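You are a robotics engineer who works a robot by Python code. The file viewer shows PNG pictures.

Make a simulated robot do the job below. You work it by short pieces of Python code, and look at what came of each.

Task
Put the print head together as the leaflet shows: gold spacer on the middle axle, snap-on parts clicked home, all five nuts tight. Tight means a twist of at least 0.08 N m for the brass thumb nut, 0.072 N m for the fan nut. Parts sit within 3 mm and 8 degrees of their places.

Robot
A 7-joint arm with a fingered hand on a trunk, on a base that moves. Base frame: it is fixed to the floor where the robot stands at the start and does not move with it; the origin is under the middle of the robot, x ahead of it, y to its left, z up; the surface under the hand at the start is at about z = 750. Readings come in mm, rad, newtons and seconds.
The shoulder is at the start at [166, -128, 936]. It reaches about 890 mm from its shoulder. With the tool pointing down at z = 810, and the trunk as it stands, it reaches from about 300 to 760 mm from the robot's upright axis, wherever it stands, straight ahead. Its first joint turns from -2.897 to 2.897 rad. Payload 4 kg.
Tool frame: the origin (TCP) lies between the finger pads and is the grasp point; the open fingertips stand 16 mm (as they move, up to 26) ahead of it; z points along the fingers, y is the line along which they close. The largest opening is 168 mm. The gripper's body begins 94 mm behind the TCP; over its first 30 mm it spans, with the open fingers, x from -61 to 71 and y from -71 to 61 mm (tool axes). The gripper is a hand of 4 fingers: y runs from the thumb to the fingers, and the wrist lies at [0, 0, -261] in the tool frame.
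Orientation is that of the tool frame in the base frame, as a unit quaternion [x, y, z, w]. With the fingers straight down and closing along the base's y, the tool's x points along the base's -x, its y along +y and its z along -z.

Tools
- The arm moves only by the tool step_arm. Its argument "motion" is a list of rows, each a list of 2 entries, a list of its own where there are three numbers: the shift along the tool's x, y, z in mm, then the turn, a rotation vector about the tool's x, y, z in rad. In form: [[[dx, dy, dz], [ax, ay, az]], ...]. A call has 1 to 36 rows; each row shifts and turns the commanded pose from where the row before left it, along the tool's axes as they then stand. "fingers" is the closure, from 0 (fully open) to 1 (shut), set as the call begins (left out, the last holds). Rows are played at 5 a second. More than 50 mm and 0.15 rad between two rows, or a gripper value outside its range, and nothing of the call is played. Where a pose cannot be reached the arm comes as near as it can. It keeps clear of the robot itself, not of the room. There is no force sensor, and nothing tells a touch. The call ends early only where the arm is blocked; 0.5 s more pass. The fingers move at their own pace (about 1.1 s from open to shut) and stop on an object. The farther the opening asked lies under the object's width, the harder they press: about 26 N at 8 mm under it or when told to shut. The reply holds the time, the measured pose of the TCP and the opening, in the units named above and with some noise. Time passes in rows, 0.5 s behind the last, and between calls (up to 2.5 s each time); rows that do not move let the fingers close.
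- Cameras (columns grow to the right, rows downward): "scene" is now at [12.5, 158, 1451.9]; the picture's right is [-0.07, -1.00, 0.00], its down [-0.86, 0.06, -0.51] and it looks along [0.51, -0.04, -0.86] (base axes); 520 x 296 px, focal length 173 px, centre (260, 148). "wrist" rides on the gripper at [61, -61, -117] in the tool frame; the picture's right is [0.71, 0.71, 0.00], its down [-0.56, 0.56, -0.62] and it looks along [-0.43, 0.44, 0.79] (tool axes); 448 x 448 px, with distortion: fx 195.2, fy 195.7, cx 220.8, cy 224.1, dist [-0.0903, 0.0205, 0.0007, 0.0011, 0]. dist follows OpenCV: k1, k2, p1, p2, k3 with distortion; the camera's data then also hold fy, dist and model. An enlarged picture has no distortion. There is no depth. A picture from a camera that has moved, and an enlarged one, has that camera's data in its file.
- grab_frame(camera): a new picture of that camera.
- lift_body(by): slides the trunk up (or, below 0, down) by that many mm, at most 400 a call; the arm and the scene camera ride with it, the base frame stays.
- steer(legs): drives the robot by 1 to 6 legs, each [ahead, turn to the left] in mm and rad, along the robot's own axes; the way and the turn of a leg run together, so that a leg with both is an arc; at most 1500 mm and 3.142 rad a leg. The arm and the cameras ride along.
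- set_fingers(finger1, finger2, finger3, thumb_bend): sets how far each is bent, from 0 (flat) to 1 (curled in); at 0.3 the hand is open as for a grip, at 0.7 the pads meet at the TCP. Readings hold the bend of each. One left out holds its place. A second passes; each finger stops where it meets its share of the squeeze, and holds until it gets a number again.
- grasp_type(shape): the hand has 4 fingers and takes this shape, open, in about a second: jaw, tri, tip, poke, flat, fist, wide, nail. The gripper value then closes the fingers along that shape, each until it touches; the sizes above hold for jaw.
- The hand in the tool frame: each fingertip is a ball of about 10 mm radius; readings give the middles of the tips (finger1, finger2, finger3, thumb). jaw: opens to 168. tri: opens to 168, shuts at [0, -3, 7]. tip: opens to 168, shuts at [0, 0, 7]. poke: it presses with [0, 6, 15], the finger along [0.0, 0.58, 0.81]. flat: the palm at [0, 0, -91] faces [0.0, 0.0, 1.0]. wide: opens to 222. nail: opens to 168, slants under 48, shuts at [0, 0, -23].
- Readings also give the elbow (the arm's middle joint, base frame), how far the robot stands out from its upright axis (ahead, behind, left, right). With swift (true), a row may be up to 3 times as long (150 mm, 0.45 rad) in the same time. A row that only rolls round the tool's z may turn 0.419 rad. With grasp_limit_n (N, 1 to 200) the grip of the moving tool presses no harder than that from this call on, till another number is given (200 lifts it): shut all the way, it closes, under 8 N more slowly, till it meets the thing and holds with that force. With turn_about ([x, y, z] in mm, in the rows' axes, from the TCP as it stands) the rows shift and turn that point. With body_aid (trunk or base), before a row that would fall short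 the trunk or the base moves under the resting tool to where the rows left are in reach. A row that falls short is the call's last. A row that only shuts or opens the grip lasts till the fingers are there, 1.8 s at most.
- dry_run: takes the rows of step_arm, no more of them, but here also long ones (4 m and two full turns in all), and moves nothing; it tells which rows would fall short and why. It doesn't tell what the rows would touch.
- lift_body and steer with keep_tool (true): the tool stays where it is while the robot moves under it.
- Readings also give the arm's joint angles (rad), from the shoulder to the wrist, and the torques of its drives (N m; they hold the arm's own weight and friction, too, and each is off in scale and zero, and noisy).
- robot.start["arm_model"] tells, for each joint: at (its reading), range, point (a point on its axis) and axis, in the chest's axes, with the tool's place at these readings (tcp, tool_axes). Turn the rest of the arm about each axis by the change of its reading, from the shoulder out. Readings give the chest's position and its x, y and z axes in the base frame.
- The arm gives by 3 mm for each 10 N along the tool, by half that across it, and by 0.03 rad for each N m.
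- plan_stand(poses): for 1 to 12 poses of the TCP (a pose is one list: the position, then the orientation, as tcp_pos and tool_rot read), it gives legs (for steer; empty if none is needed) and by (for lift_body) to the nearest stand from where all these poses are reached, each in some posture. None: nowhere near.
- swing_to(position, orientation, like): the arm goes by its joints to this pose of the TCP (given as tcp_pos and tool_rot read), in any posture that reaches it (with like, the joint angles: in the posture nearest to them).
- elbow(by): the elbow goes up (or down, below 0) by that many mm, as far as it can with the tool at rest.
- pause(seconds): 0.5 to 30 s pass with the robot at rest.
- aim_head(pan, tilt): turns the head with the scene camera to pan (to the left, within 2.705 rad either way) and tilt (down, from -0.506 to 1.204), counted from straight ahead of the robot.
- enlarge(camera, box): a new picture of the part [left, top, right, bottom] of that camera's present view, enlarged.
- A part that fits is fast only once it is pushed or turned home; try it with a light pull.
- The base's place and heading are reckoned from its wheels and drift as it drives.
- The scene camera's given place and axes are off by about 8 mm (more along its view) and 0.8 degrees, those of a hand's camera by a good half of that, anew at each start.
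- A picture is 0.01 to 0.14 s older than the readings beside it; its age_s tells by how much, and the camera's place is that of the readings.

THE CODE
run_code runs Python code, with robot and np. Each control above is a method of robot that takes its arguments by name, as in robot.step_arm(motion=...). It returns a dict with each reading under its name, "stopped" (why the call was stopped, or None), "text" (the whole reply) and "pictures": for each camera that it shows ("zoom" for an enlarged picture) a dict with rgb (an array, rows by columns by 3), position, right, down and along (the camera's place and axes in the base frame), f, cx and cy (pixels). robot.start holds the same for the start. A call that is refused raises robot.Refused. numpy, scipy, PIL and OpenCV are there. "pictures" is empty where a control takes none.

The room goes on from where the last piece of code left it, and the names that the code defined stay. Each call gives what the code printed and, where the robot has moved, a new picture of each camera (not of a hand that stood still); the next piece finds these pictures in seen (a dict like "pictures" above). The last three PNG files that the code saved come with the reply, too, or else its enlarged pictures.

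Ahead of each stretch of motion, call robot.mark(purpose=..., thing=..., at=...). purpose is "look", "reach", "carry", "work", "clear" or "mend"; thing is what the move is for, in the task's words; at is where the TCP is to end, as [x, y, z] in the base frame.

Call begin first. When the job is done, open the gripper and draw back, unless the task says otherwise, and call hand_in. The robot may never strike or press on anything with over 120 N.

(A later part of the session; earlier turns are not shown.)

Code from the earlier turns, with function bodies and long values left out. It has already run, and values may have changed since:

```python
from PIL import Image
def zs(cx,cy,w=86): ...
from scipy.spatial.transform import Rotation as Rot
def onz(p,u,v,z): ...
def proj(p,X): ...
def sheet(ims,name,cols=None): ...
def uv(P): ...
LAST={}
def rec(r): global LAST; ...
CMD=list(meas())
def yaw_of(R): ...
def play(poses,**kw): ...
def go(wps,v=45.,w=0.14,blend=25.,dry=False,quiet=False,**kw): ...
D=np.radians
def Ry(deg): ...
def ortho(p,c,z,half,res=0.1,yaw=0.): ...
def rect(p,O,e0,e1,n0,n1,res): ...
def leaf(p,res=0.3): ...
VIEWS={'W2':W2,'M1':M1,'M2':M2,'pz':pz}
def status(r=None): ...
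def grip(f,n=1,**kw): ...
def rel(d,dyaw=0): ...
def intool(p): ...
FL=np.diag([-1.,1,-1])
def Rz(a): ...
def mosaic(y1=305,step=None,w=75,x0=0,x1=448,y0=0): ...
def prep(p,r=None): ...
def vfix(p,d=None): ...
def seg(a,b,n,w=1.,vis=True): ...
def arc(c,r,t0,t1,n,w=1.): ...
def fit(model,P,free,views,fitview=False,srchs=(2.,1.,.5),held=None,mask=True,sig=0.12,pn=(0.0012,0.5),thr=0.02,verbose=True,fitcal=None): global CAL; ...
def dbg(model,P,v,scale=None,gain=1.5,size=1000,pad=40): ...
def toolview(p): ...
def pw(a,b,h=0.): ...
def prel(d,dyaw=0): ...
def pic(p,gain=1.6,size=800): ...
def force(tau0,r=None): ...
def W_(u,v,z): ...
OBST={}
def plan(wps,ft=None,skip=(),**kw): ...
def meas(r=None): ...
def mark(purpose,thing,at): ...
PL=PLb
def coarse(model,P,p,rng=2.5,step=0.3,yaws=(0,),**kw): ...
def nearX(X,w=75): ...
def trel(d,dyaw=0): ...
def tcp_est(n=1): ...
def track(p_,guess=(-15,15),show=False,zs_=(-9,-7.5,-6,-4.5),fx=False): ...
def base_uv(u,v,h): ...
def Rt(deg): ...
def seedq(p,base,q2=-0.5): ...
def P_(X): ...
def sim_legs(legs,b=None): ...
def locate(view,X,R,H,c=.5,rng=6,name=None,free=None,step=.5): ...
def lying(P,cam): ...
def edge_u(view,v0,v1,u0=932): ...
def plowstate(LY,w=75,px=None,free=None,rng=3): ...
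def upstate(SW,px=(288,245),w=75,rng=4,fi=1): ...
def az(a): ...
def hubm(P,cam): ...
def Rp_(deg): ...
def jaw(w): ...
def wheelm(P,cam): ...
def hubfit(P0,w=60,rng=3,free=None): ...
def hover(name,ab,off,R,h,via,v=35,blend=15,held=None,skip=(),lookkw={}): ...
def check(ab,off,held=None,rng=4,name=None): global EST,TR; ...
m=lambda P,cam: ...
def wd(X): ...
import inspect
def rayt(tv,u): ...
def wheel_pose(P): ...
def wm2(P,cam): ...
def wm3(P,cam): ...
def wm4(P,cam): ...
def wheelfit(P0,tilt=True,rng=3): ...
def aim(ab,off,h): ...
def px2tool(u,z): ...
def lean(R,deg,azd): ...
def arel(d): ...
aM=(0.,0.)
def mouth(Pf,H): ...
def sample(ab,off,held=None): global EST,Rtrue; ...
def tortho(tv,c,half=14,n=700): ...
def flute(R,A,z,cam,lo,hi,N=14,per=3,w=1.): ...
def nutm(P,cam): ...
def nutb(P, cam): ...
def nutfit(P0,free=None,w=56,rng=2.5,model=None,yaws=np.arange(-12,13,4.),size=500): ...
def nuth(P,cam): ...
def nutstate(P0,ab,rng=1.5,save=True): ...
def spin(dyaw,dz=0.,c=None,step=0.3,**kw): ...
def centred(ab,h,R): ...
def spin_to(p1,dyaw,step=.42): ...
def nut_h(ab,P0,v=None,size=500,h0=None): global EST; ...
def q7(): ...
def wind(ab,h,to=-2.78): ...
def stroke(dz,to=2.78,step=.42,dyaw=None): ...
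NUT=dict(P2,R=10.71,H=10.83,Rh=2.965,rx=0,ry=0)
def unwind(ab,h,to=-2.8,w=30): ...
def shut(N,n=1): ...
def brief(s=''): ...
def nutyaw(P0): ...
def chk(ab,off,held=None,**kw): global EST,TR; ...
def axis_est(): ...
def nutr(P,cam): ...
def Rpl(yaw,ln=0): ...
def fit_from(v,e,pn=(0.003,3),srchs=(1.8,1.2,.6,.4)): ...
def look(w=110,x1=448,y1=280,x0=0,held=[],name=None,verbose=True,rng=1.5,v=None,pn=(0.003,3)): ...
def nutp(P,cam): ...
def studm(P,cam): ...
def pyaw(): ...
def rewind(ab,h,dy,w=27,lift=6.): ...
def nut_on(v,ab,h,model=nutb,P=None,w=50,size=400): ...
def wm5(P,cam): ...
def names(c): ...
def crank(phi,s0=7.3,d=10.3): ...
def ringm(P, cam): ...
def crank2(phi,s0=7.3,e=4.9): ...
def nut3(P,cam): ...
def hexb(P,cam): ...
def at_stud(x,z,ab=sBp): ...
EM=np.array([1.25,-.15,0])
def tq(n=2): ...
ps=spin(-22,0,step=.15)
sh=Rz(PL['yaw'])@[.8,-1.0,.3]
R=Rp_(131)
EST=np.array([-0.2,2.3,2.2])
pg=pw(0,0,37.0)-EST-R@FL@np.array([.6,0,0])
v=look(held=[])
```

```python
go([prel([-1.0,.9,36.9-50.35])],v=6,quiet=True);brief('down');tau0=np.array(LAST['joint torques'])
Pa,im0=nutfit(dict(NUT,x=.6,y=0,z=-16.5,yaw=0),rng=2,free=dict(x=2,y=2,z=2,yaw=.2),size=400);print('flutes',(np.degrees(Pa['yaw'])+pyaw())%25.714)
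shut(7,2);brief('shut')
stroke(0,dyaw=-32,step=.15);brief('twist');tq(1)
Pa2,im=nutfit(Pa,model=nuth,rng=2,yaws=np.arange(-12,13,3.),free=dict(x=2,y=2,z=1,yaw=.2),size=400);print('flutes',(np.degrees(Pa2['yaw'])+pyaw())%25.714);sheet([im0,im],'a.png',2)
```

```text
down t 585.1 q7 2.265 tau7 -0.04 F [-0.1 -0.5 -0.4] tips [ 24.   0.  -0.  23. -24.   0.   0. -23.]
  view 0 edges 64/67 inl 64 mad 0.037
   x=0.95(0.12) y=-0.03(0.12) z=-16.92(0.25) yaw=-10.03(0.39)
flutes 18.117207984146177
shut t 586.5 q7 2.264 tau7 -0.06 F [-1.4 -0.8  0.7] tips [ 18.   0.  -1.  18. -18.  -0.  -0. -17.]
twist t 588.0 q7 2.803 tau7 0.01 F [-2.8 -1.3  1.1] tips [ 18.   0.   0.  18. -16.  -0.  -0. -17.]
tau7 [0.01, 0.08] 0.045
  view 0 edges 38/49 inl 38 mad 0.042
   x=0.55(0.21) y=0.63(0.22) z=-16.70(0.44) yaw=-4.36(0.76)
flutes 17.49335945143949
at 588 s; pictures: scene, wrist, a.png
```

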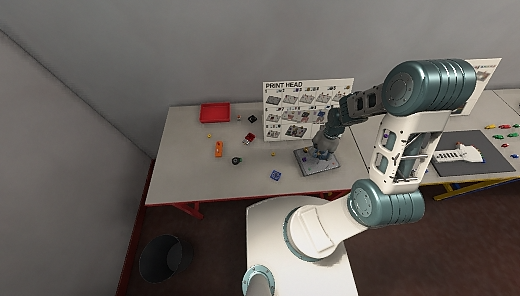

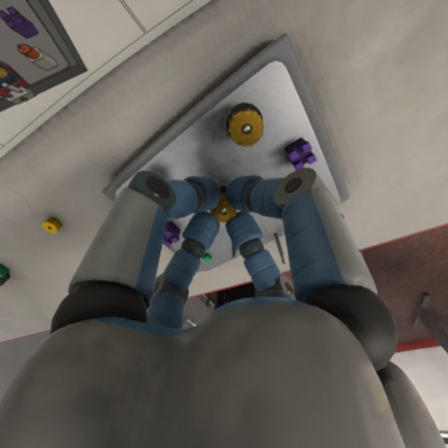

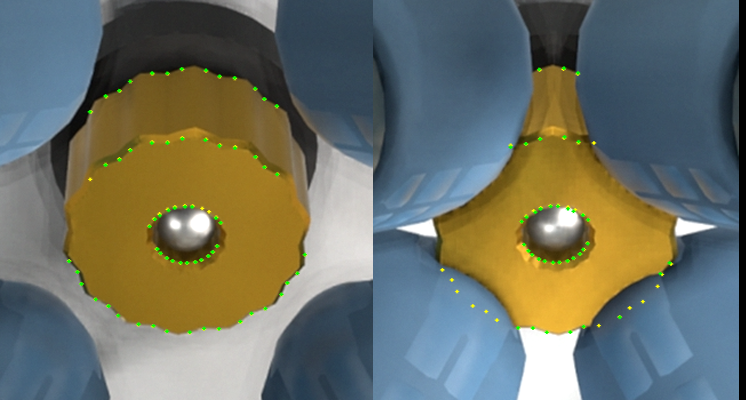

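```python
def flutes(Pa,model=nuth):
    P,im=nutfit(Pa,model=model,rng=1.5,yaws=np.arange(-12,13,3.),free=dict(x=2,y=2,z=1,yaw=.2),size=330)
    y=np.degrees(yaw_of(meas()[1])-PL['yaw']);print('flutes %.1f in hand %.1f'%((np.degrees(P['yaw'])+y)%(360/P.get('N',14)),np.degrees(P['yaw'])));return P,im
p1=CMD[0]+Rz(PL['yaw'])@[.3,.2,0]
ps=spin(36,0,step=.3);play([(CMD[0].copy(),Rz(.005)@CMD[1])]+[(p1,R) for p,R in ps],swift=True,fingers=1-28/168);brief('wound')
shut(10,4);brief('shut');Pa,im0=flutes(Pa)
stroke(0,dyaw=-13,step=.15);brief('twist');tq(1);Pa,im1=flutes(Pa)
sheet([im0,im1],'a.png',2)
```

```text
wound t 590.1 q7 2.189 tau7 -0.01 F [-0.1  0.4  0.2] tips [ 23.   1.   0.  23. -24.   0.  -0. -23.]
shut t 591.9 q7 2.189 tau7 0.01 F [ 0.5 -0.4  2.7] tips [ 17.  -0.  -0.  17. -16.  -1.   0. -16.]
  view 0 edges 37/49 inl 34 mad 0.029
   x=0.58(0.22) y=0.79(0.24) z=-16.63(0.47) yaw=-14.53(0.75)
flutes 17.7 in hand -14.5
twist t 592.9 q7 2.412 tau7 0.26 F [ 0.3 -1.7  0.7] tips [ 18.   0.  -0.  18. -16.  -1.   0. -16.]
tau7 [0.26, 0.22] 0.24
  view 0 edges 40/49 inl 37 mad 0.042
   x=-0.28(0.20) y=0.83(0.21) z=-16.29(0.42) yaw=-2.71(0.75)
flutes 16.7 in hand -2.7
at 593 s; pictures: scene, wrist, a.png
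```

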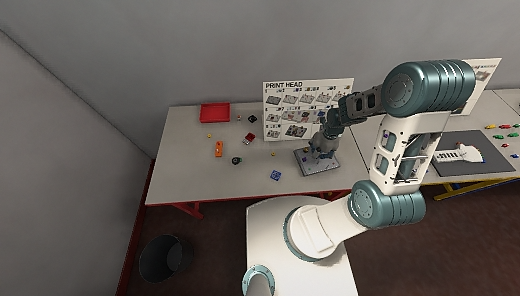

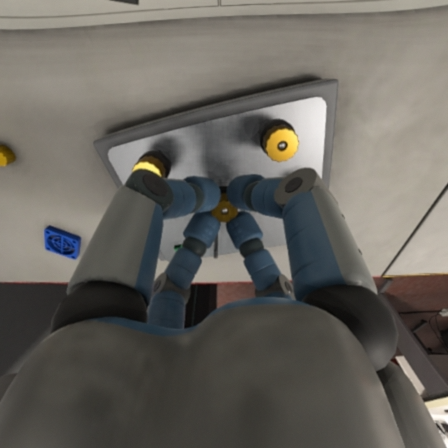

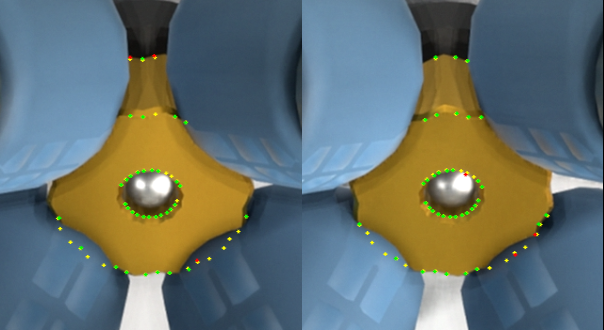

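```python
vb=VIEWS['b1'];print(vb['rgb'].shape)
Image.fromarray(np.clip(vb['rgb']*1.5,0,255).astype(np.uint8)).crop((450,50,1350,1150)).save('a.png')
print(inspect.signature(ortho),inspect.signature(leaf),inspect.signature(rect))
pic(zs(283,113,50),1.3,1100).save('b.png');pic(zs(290,131,50),1.3,1100).save('c.png')
```

```text
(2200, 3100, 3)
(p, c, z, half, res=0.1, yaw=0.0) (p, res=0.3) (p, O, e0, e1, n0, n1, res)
at 593 s; pictures: a.png, b.png, c.png
```

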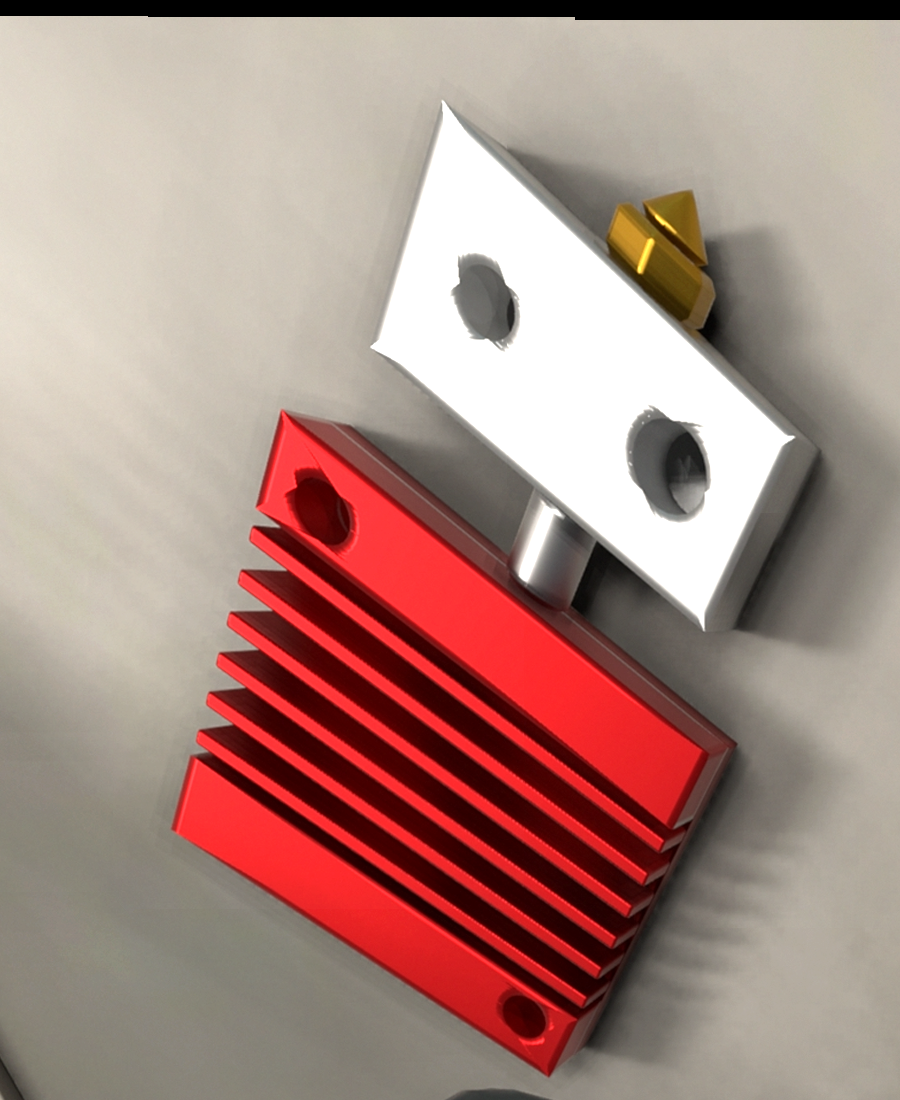

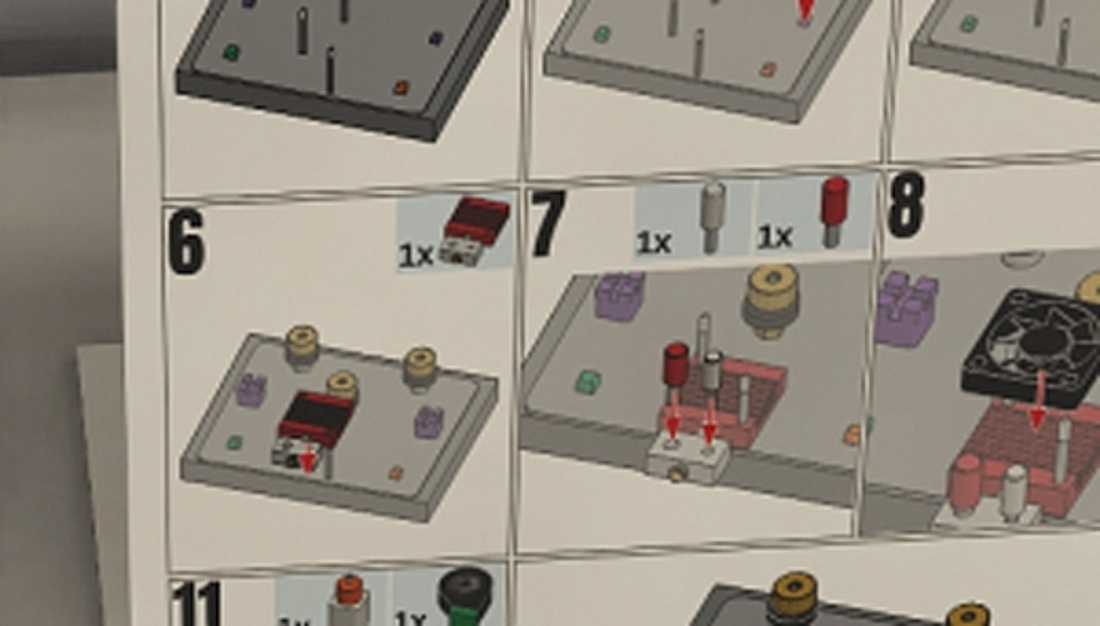

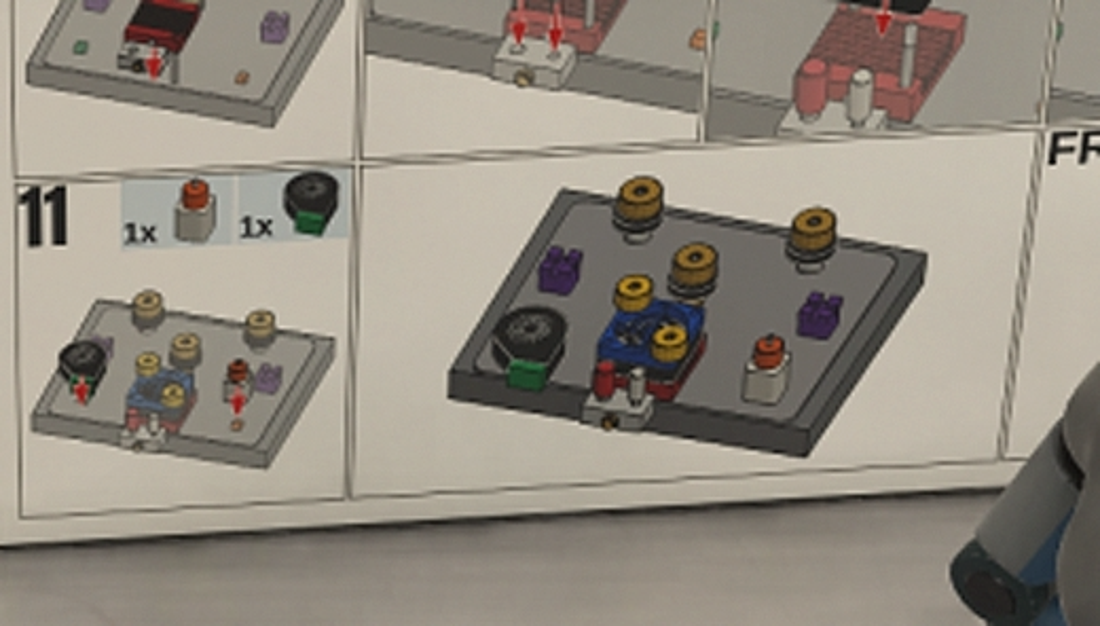

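```python
vb=prep(VIEWS['b1']) if 'd' not in VIEWS['b1'] else VIEWS['b1'];vb2=prep(VIEWS['b1b'])
pb=vfix(vb);pb2=vfix(vb2)
def ptl(p,u,z): return onz(p,u[0],u[1],z)
off_=np.array([450,50])
# top corners and one bottom corner in the first view
for z in (760,761,762):
    h1=ptl(pb,off_+[320,510],z);h2=ptl(pb,off_+[525,1016],z);print(z,h1.round(1),h2.round(1),np.linalg.norm(h1-h2).round(2))
print(ptl(pb,off_+[708,752],761).round(1),ptl(pb,off_+[735,745],748.9).round(1))
o=ortho(pb,(678,172),761,50,res=.1);print(type(o))
(o if isinstance(o,Image.Image) else Image.fromarray(np.clip(o*1.4,0,255).astype(np.uint8))).save('a.png')
```

```text
760 [703.4 -60.2 760. ] [705.  -10.6 760. ] 49.61
761 [702.9 -60.1 761. ] [704.5 -10.8 761. ] 49.29
762 [702.4 -60.  762. ] [704. -11. 762.] 48.97
[671.4 -34.3 761. ] [671.5 -34.  748.9]
<class 'numpy.ndarray'>
at 593 s; pictures: a.png
```

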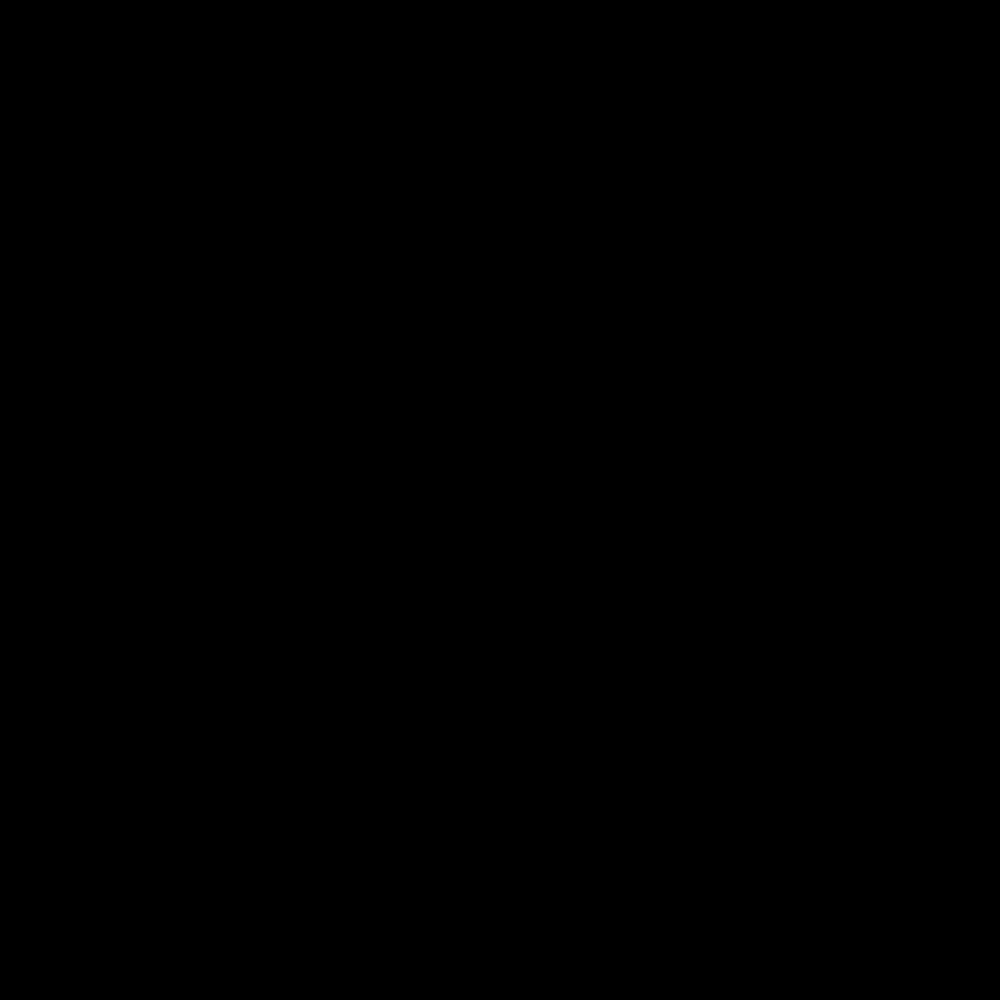

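```python
vb=VIEWS['b1'];vb2=VIEWS['b1b'];pb=vfix(vb);pb2=vfix(vb2)
for z in (760,761,762):
    h1=ptl(pb,off_+[320,510],z);h2=ptl(pb,off_+[525,1016],z);print(z,h1.round(1),h2.round(1),np.linalg.norm(h1-h2).round(2))
print(ptl(pb,off_+[708,752],761).round(1),ptl(pb,off_+[735,745],748.9).round(1))
h1=ptl(pb,off_+[320,510],761);h2=ptl(pb,off_+[525,1016],761);HC=(h1+h2)/2;hy=np.arctan2(*(h2-h1)[1::-1])-np.pi/4;print(HC,np.degrees(hy))
cc=HC[:2]-Rz(hy)[:2,0]*15
o=ortho(pb,cc,761,45,res=.1,yaw=hy)
Image.fromarray(np.clip(o*1.2,0,255).astype(np.uint8)).save('a.png')
```

```text
760 [673.2 158.9 760. ] [718.8 157.9 760. ] 45.59
761 [673.3 159.4 761. ] [718.6 158.4 761. ] 45.27
762 [673.4 159.9 762. ] [718.4 158.9 762. ] 44.95
[696.6 188.6 761. ] [696.9 188.1 748.9]
[695.922 158.895 761.   ] -46.212279361309854
at 593 s; pictures: a.png
```

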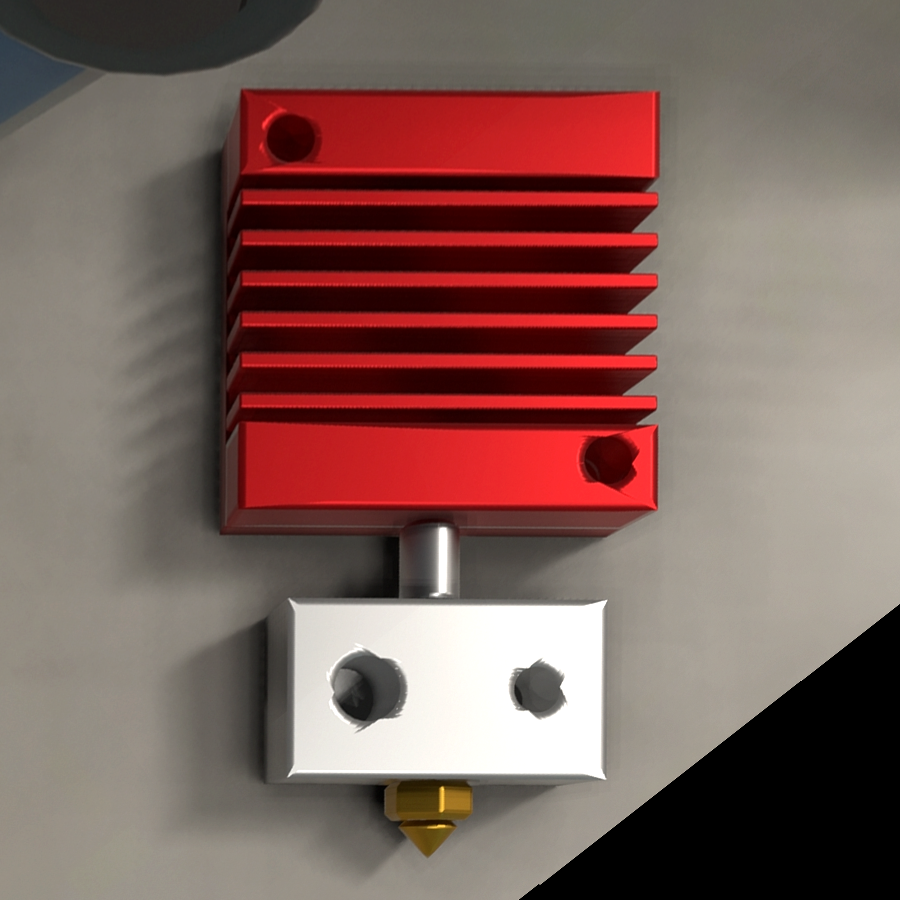

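```python
def boxe(a0,a1,b0,b1,zt,zb,cam,c=.5,n=6,sides=(1,1,1,1),spans=None,trim=1.5):
    """outline of a bevelled box: far top edges, near bottom edges, and near top edges"""
    E=[]
    for k,(p,q,nr) in enumerate((((a1,b0),(a1,b1),(1,0)),((a0,b0),(a0,b1),(-1,0)),((a0,b1),(a1,b1),(0,1)),((a0,b0),(a1,b0),(0,-1)))):
        p=np.array(p,float);q=np.array(q,float);nr=np.array(nr,float);e=(q-p)/np.linalg.norm(q-p);near=(cam[:2]-p)@nr>3
        for s0,s1 in (spans[k] if spans and spans[k] else [(trim,np.linalg.norm(q-p)-trim)]):
            A,B=p+e*s0,p+e*s1;m=max(2,int(n*(s1-s0)/20))
            E.append(seg((*(A-nr*c*.3),zt-c*.3),(*(B-nr*c*.3),zt-c*.3),m,1,bool(sides[k] and not near)))
            E.append(seg((*(A-nr*c*.3),zb+c*.3),(*(B-nr*c*.3),zb+c*.3),m,1,bool(sides[k] and near)))
    return E
def hotm(P,cam):
    S,H=P['S'],P['H'];E=boxe(-S,S,-S,S,0,-H,cam,spans=[None,[(1.5,15),(27,40.5)],[(1,8),(34,41)],[(1,8),(34,41)]])
    E+=boxe(P['a0'],P['a1'],-P['B'],P['B'],P['zb'],-H,cam,spans=[[(1.5,11),(21,30.5)],[(1.5,10),(22,30.5)],None,None])
    E+=[arc((16,16,0),P['r1'],0,2*np.pi,12),arc((-16,-16,0),P['r1'],0,2*np.pi,12),arc((P['ha'],P['hb1'],P['zb']),P['r2'],0,2*np.pi,14),arc((P['ha'],P['hb2'],P['zb']),P['r3'],0,2*np.pi,12)]
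    return E
HOT=dict(S=21.,H=12.,a0=-48,a1=-30,B=16,zb=0.,r1=2.5,ha=-39,hb1=8.2,hb2=-9,r2=3.5,r3=2.5,rx=0,ry=0)
P0=dict(HOT,x=HC[0],y=HC[1],z=761,yaw=hy)
PH=fit(hotm,P0,dict(x=2,y=2,z=1.5,yaw=.05,S=.5,H=1,a0=.5,a1=.5,B=.5,zb=.5,r1=.3,ha=.5,hb1=.5,hb2=.5,r2=.3,r3=.3),[vb],srchs=(1.,.5,.3),mask=False)
dbg(hotm,PH,vb,size=800,gain=1.2).save('a.png')
```

```text
view 0 edges 89/93 inl 84 mad 0.022
   x=696.00(0.03) y=158.83(0.11) z=760.99(0.21) yaw=-46.59(0.06) S=21.08(0.05) H=12.38(0.33) a0=-47.98(0.09) a1=-30.37(0.09) B=15.76(0.09) zb=-0.22(0.27) r1=2.42(0.03) ha=-38.99(0.08) hb1=7.87(0.08) hb2=-9.40(0.10) r2=3.84(0.04) r3=2.65(0.04)
at 593 s; pictures: a.png
```

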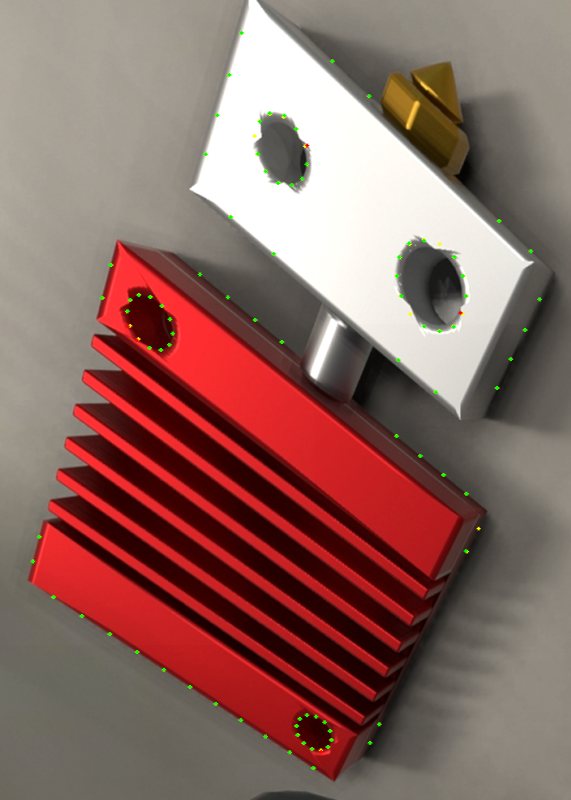

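```python
HOT={k:PH[k] for k in HOT};HOT.update(zb=0.,rx=0,ry=0)
mark('clear','brass thumb nut',CMD[0]+[0,0,30]);grip(1-29/168,1,grasp_limit_n=200);CMD[0]=tcp_est().copy()
OBST['aM']=(*OBST['aM'][:2],12,PL['z']+31.5);OBST.pop('wM',None)
GC=np.array([-17.,0,0])
Xg=np.array([PH['x']-1.5,PH['y'],0])+Rz(PH['yaw'])@GC;R=Ry(np.degrees(PH['yaw'])-135)
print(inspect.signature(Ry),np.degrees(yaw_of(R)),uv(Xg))
wps=[rel([0,0,30]),(W_(540,60,865),Rot.from_euler('z',D(-30)).as_matrix()@R),(W_(600,250,850),R),(np.r_[Xg[:2],815],R),(np.r_[Xg[:2],790],R)]
w_,q_=plan(wps,ft=jaw(76),skip=('aM',),blend=18)
plan(wps+[(np.r_[Xg[:2],767.5],R)],ft=jaw(76),skip=('aM','sink','block'),blend=18);
```

```text
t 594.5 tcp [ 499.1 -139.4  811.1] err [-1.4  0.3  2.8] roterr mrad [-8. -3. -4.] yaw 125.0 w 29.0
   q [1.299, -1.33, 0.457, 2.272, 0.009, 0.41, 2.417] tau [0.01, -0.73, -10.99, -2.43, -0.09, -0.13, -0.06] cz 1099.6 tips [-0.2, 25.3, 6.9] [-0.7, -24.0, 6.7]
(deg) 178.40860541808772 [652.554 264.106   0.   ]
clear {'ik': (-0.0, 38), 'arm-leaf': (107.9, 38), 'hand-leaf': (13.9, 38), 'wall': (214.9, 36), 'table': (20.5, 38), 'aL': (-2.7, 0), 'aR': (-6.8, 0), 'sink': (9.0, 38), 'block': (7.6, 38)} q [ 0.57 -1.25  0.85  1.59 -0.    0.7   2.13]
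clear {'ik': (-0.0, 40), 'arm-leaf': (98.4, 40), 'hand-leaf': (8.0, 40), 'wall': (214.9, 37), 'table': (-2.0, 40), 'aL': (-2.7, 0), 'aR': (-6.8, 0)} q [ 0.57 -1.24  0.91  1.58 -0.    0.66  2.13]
at 595 s; pictures: scene, wrist
```

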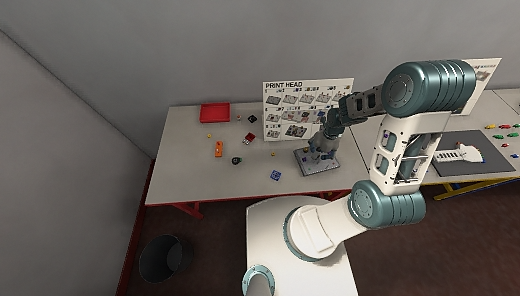

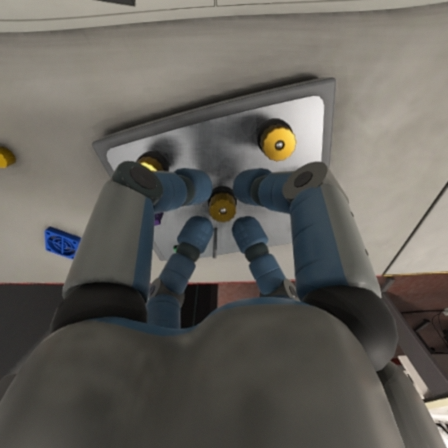

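```python
go([rel([0,0,34])],v=25,quiet=True)
mark('reach','hot end',np.r_[Xg[:2],790]);go(wps[1:],v=45,blend=18,fingers=1-75/168)
def tview(X,half=60,w=75):
    """mosaic round a tool point, in the tool frame"""
    u=proj(intool(robot.start['pictures']['wrist']),X);return toolview(mosaic(w=w,x0=max(0,u[0]-half),x1=min(448,u[0]+half),y0=max(0,u[1]-half),y1=u[1]+half))
def held_fit(model,P0,free,half=60,rng=0,yaws=(0,),step=.5,srchs=(.8,.45,.3),size=700,c=(0,0,0),mask=True,gain=1.3):
    tv=tview(np.array([P0['x'],P0['y'],P0['z']])+Rz(P0['yaw'])@np.array(c,float),half)
    Pc=coarse(model,P0,tv,rng=rng,step=step,yaws=yaws) if rng else P0
    Pf=fit(model,Pc,free,[tv],srchs=srchs,mask=mask);return Pf,dbg(model,Pf,tv,size=size,gain=gain,pad=60)
g=Rz(D(135))@(-GC)
P0=dict(HOT,x=g[0],y=g[1],z=-(tcp_est()[2]-767.3)-19.1+12.2,yaw=D(135))
Pt,im=held_fit(hotm,P0,dict(x=3,y=3,z=1.5,yaw=.05),rng=4,yaws=(-1.5,0,1.5),c=GC,mask=False);im.save('a.png');print(LAST['fingertips'])
```

```text
t 598.0 tcp [684.4 172.6 788.3] err [ 1.6  1.4 -1.7] roterr mrad [-6.  0. -4.] yaw 178.2 w 74.1
   q [0.569, -1.243, 0.881, 1.571, 0.005, 0.693, 2.131] tau [0.5, -0.91, -16.75, -4.1, 0.06, -0.21, 0.0] cz 1108.4 tips [-0.8, 46.7, 7.0] [-0.1, -46.4, 6.9]
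  view 0 edges 80/93 inl 61 mad 0.085
   x=-9.25(0.06) y=11.13(0.07) z=-28.09(0.13) yaw=135.02(0.07)
[[47.0, 0.0, 7.4], [-0.8, 46.7, 7.0], [-47.2, -0.1, 7.5], [-0.1, -46.4, 6.9]]
at 598 s; pictures: scene, wrist, a.png
```

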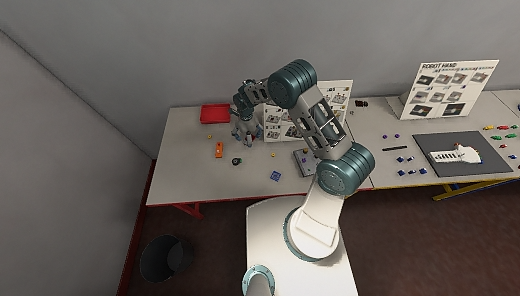

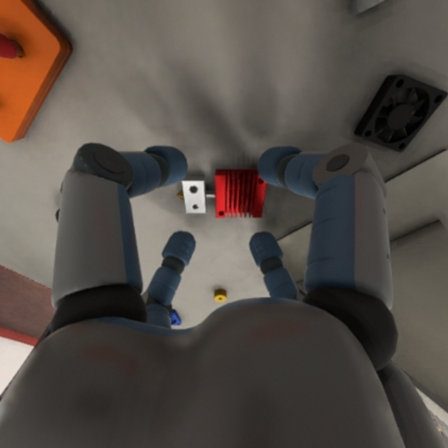

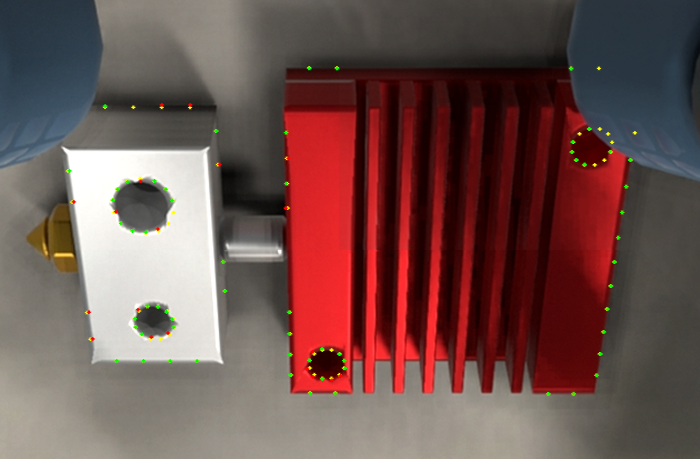

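```python
import inspect
import os
r=robot.grab_frame(camera='scene');ps=r['pictures']['scene'];r=robot.grab_frame(camera='wrist');pw_=r['pictures']['wrist']
sheet([pic(ps,1.2,1040),pic(pw_,1.3,600)],'a.png')
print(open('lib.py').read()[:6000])
```

```text
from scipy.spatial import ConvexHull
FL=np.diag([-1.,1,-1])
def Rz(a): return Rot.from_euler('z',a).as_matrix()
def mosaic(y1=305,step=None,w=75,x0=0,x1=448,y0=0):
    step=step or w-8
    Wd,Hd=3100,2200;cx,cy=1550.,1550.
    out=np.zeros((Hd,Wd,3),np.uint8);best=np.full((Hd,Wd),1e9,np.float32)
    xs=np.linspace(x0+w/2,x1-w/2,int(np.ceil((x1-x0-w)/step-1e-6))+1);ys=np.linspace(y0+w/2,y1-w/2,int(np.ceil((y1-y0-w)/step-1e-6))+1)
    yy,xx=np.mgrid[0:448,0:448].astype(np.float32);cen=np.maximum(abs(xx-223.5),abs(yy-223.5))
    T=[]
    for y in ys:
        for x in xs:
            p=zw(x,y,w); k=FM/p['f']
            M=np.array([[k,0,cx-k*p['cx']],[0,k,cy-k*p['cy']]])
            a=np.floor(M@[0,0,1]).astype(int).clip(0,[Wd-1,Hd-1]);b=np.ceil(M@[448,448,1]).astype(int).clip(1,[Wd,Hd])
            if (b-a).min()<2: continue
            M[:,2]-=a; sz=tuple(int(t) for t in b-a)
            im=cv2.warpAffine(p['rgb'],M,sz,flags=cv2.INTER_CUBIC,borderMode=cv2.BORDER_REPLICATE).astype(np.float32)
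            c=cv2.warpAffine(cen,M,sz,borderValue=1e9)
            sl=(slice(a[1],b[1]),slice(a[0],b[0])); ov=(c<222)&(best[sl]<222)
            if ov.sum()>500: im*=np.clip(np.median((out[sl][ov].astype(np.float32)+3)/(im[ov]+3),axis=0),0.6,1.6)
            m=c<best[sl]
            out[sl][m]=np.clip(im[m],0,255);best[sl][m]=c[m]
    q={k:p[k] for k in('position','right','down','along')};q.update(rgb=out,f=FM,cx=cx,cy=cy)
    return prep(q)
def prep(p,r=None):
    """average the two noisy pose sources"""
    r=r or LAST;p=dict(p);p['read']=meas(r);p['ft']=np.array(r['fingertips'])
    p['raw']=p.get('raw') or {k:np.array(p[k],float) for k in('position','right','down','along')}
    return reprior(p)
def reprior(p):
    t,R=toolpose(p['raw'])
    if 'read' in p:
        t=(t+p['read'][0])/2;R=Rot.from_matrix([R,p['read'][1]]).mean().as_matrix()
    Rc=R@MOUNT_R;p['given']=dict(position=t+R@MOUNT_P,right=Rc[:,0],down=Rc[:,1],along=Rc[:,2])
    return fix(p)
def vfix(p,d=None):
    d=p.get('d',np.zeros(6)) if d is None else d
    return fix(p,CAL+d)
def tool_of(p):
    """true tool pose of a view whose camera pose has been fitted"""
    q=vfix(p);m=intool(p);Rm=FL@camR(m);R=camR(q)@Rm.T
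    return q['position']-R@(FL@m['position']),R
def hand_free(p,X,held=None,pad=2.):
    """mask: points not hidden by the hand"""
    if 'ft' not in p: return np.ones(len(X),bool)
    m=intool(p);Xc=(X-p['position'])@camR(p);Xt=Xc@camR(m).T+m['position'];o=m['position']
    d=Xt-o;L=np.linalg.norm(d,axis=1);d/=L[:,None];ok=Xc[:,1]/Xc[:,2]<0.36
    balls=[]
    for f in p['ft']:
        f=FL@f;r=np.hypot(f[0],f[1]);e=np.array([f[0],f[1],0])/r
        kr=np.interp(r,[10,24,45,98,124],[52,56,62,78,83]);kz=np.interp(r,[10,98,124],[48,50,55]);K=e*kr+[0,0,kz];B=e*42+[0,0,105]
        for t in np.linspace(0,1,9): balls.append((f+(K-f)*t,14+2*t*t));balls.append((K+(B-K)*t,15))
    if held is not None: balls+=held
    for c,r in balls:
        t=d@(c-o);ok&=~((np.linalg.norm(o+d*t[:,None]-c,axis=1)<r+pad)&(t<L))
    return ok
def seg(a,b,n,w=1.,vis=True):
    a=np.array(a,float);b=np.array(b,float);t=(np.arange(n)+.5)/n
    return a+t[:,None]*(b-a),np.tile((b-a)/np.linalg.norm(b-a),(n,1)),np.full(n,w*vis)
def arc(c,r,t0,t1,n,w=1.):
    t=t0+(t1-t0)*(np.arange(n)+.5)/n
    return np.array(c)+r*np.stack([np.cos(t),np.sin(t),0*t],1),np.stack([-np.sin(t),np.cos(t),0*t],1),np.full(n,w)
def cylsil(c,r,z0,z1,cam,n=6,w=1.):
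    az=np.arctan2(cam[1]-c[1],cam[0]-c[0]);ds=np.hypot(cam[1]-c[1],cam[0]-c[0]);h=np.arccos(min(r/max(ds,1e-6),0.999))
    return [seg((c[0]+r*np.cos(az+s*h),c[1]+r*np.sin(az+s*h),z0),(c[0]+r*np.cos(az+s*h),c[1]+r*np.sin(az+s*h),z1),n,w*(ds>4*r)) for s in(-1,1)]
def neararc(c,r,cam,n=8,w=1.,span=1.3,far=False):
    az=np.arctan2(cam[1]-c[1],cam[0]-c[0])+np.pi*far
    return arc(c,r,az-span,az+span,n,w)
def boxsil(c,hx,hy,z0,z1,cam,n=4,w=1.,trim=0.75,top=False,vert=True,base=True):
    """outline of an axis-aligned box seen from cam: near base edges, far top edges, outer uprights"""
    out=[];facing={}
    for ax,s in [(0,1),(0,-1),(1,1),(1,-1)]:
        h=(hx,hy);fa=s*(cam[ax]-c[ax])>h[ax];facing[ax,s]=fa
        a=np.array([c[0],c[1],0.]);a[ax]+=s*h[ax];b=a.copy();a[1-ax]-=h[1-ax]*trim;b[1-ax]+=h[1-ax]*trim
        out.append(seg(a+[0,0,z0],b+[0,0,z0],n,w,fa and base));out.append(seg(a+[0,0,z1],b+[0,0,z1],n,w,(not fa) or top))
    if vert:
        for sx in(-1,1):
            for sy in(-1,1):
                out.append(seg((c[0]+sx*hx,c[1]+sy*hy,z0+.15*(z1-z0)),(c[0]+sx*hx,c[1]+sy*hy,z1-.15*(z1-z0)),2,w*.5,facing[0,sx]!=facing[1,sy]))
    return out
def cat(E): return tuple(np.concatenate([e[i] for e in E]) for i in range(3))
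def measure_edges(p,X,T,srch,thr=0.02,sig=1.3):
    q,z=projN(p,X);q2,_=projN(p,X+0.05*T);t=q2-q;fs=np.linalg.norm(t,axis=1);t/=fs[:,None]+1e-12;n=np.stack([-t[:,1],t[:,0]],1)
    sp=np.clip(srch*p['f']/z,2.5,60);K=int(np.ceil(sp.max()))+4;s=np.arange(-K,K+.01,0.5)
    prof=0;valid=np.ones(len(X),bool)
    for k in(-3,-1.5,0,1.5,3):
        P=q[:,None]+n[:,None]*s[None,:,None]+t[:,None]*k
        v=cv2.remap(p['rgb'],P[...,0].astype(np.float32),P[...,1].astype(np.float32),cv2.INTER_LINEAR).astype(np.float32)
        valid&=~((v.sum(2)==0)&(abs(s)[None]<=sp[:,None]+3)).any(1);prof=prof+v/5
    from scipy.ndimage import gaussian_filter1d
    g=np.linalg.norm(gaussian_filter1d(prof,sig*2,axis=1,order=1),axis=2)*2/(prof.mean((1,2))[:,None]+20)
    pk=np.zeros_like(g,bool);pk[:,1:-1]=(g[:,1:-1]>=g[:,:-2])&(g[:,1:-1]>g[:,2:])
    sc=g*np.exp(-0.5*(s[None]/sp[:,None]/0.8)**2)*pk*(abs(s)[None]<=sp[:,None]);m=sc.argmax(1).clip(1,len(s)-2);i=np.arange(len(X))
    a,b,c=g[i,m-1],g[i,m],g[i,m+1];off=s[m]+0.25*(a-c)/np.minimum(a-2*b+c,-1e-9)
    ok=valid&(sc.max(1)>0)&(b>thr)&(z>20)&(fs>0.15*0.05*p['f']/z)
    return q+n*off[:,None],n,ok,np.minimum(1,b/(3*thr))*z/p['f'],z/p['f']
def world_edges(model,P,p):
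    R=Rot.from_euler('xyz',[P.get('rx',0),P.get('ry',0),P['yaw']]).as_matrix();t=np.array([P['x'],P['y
at 598 s; pictures: none, as the robot has not moved
```

View /workdir/runs/start0/a.png

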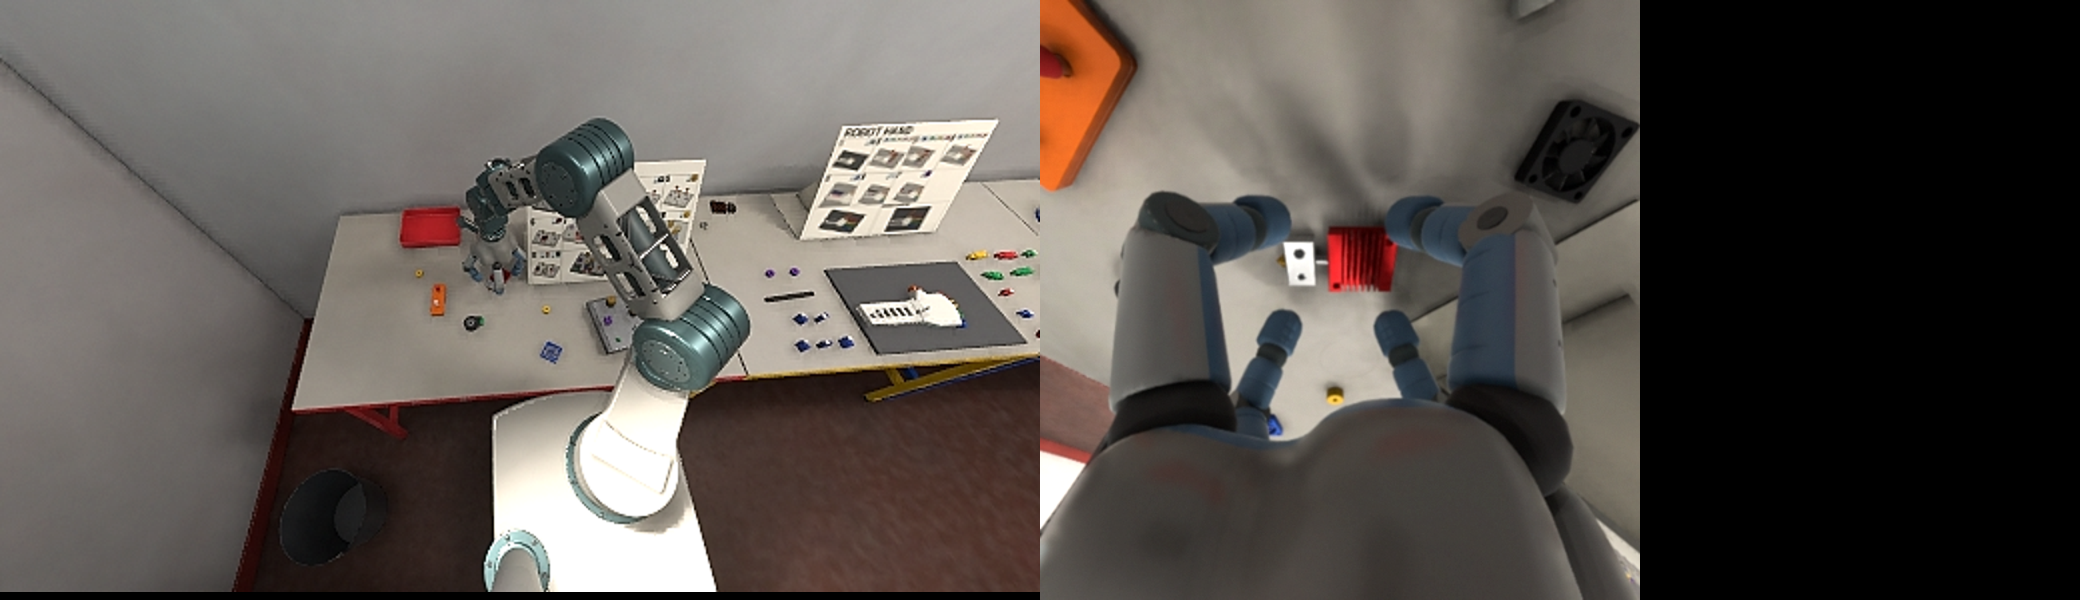

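```python
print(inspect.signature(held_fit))
Pt2,im=held_fit(hotm,Pt,dict(x=3,y=3,z=3,yaw=.1,S=.5,H=.5,a0=.5,a1=.5,B=.5,ha=.5,hb1=.5,hb2=.5,r1=.2,r2=.2,r3=.2),half=70,c=(-15,0,-5),size=1200,gain=1.6)
im.save('a.png')
```

```text
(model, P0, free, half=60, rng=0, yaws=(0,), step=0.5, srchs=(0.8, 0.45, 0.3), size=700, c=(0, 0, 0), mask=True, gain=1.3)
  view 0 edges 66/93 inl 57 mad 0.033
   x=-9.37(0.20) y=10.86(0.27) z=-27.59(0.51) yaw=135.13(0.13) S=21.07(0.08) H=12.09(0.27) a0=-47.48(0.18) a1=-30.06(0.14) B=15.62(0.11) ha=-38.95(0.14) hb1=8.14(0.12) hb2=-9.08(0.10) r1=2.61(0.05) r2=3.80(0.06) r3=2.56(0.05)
at 598 s; pictures: a.png
```

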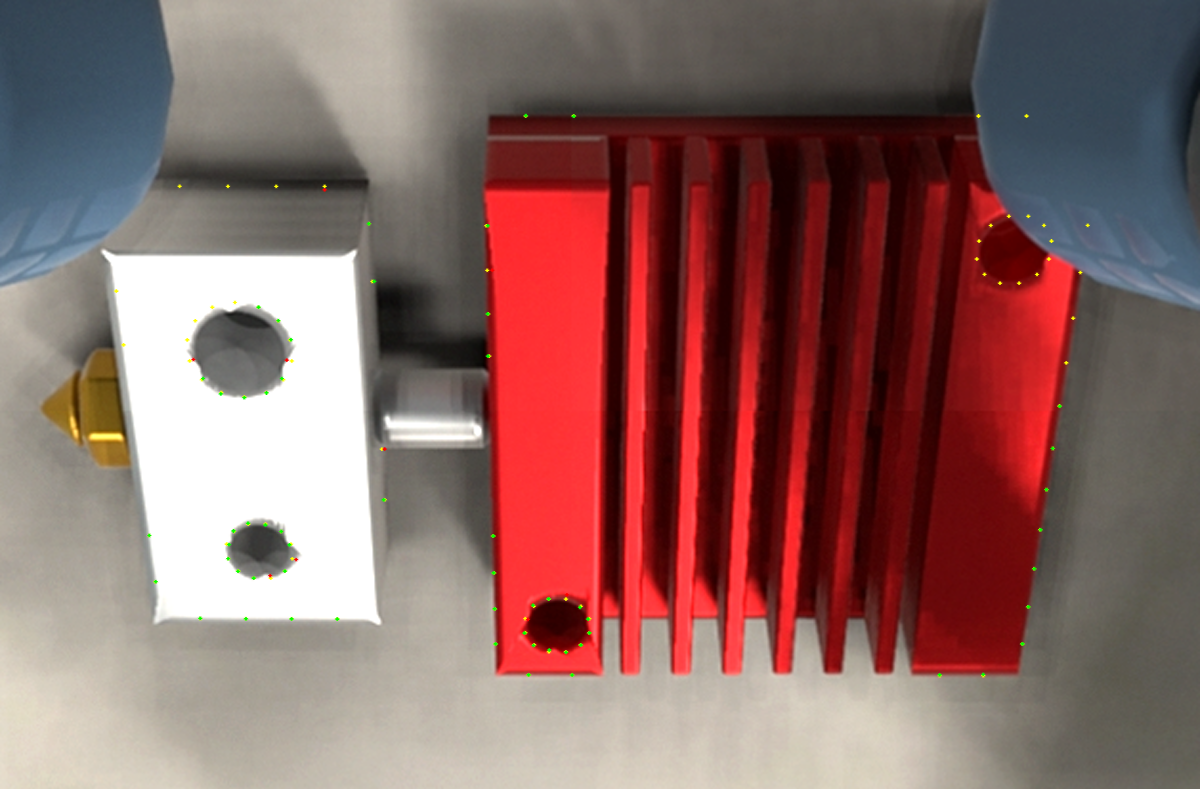

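```python
for k in ('S','H','a0','a1','B','ha','hb1','hb2','r1','r2','r3'): HOT[k]=Pt2[k]
tgt=trel((1.5,-.45,-20.3));mark('reach','hot end',tgt[0])
tau0=np.array(LAST['joint torques'])
go([trel((1.5,-.45,-8)),tgt],v=8,blend=3)
print(force(tau0))
P0=dict(Pt2,x=Pt2['x']-1.5,y=Pt2['y']+.45,z=Pt2['z']+20.3)
Pt3,im=held_fit(hotm,P0,dict(x=3,y=3,z=3,yaw=.1),half=80,c=(-15,0,-5),size=1000,gain=1.6,rng=1.5)
im.save('a.png')
```

```text
t 599.4 tcp [683.  171.9 768.5] err [ 1.7  0.2 -1.2] roterr mrad [-6. -2. -4.] yaw 178.2 w 74.1
   q [0.56, -1.236, 0.929, 1.567, 0.005, 0.648, 2.135] tau [0.06, -0.68, -16.49, -4.08, -0.03, -0.23, 0.0] cz 1108.4 tips [-0.8, 46.7, 7.0] [-0.1, -46.4, 6.9]
[-0.035  0.326 -0.631]
  view 0 edges 72/93 inl 59 mad 0.051
   x=-10.56(0.07) y=11.24(0.07) z=-7.44(0.11) yaw=135.10(0.09)
at 599 s; pictures: scene, wrist, a.png
```

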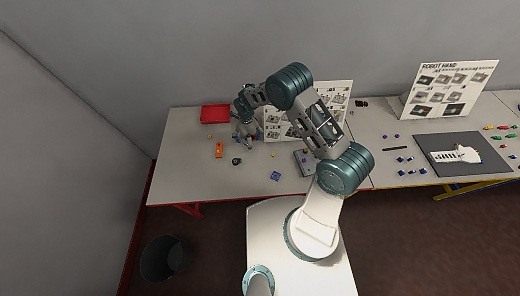

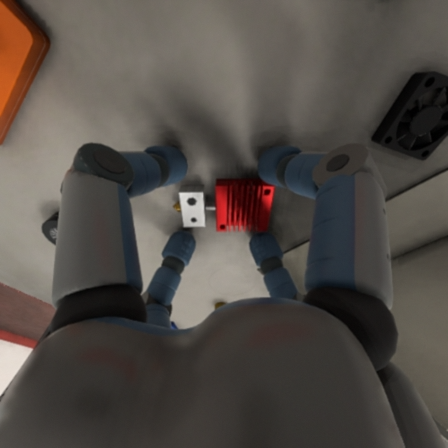

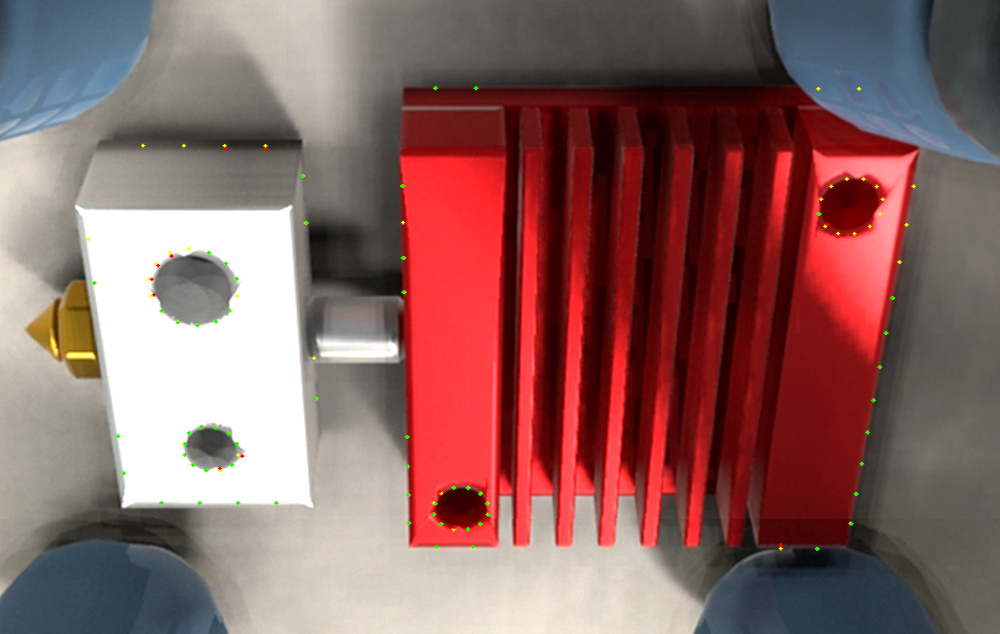

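```python
r=shut(6,2);status(r);print(r['fingertips'])
Pt4,im=held_fit(hotm,Pt3,dict(x=3,y=3,z=3,yaw=.1,rx=.05,ry=.05),half=80,c=(-15,0,-5),size=1000,gain=1.6,rng=2,yaws=(-2,0,2))
im.save('a.png')
```

```text
t 601.2 tcp [683.  171.9 768.4] err [ 1.7  0.2 -1.3] roterr mrad [-6. -2. -4.] yaw 178.2 w 53.3
   q [0.56, -1.236, 0.929, 1.567, 0.005, 0.646, 2.135] tau [0.24, -0.6, -16.52, -3.98, -0.01, -0.17, -0.06] cz 1108.4 tips [0.2, 41.1, 6.5] [-0.1, -31.8, 6.2]
[[38.8, -0.4, 6.9], [0.2, 41.1, 6.5], [-34.3, 0.2, 5.5], [-0.1, -31.8, 6.2]]
  view 0 edges 49/93 inl 43 mad 0.047
   x=-9.59(0.09) y=11.27(0.10) z=-6.98(0.20) yaw=135.07(0.17) rx=0.10(0.58) ry=0.55(0.25)
at 601 s; pictures: scene, wrist, a.png
```

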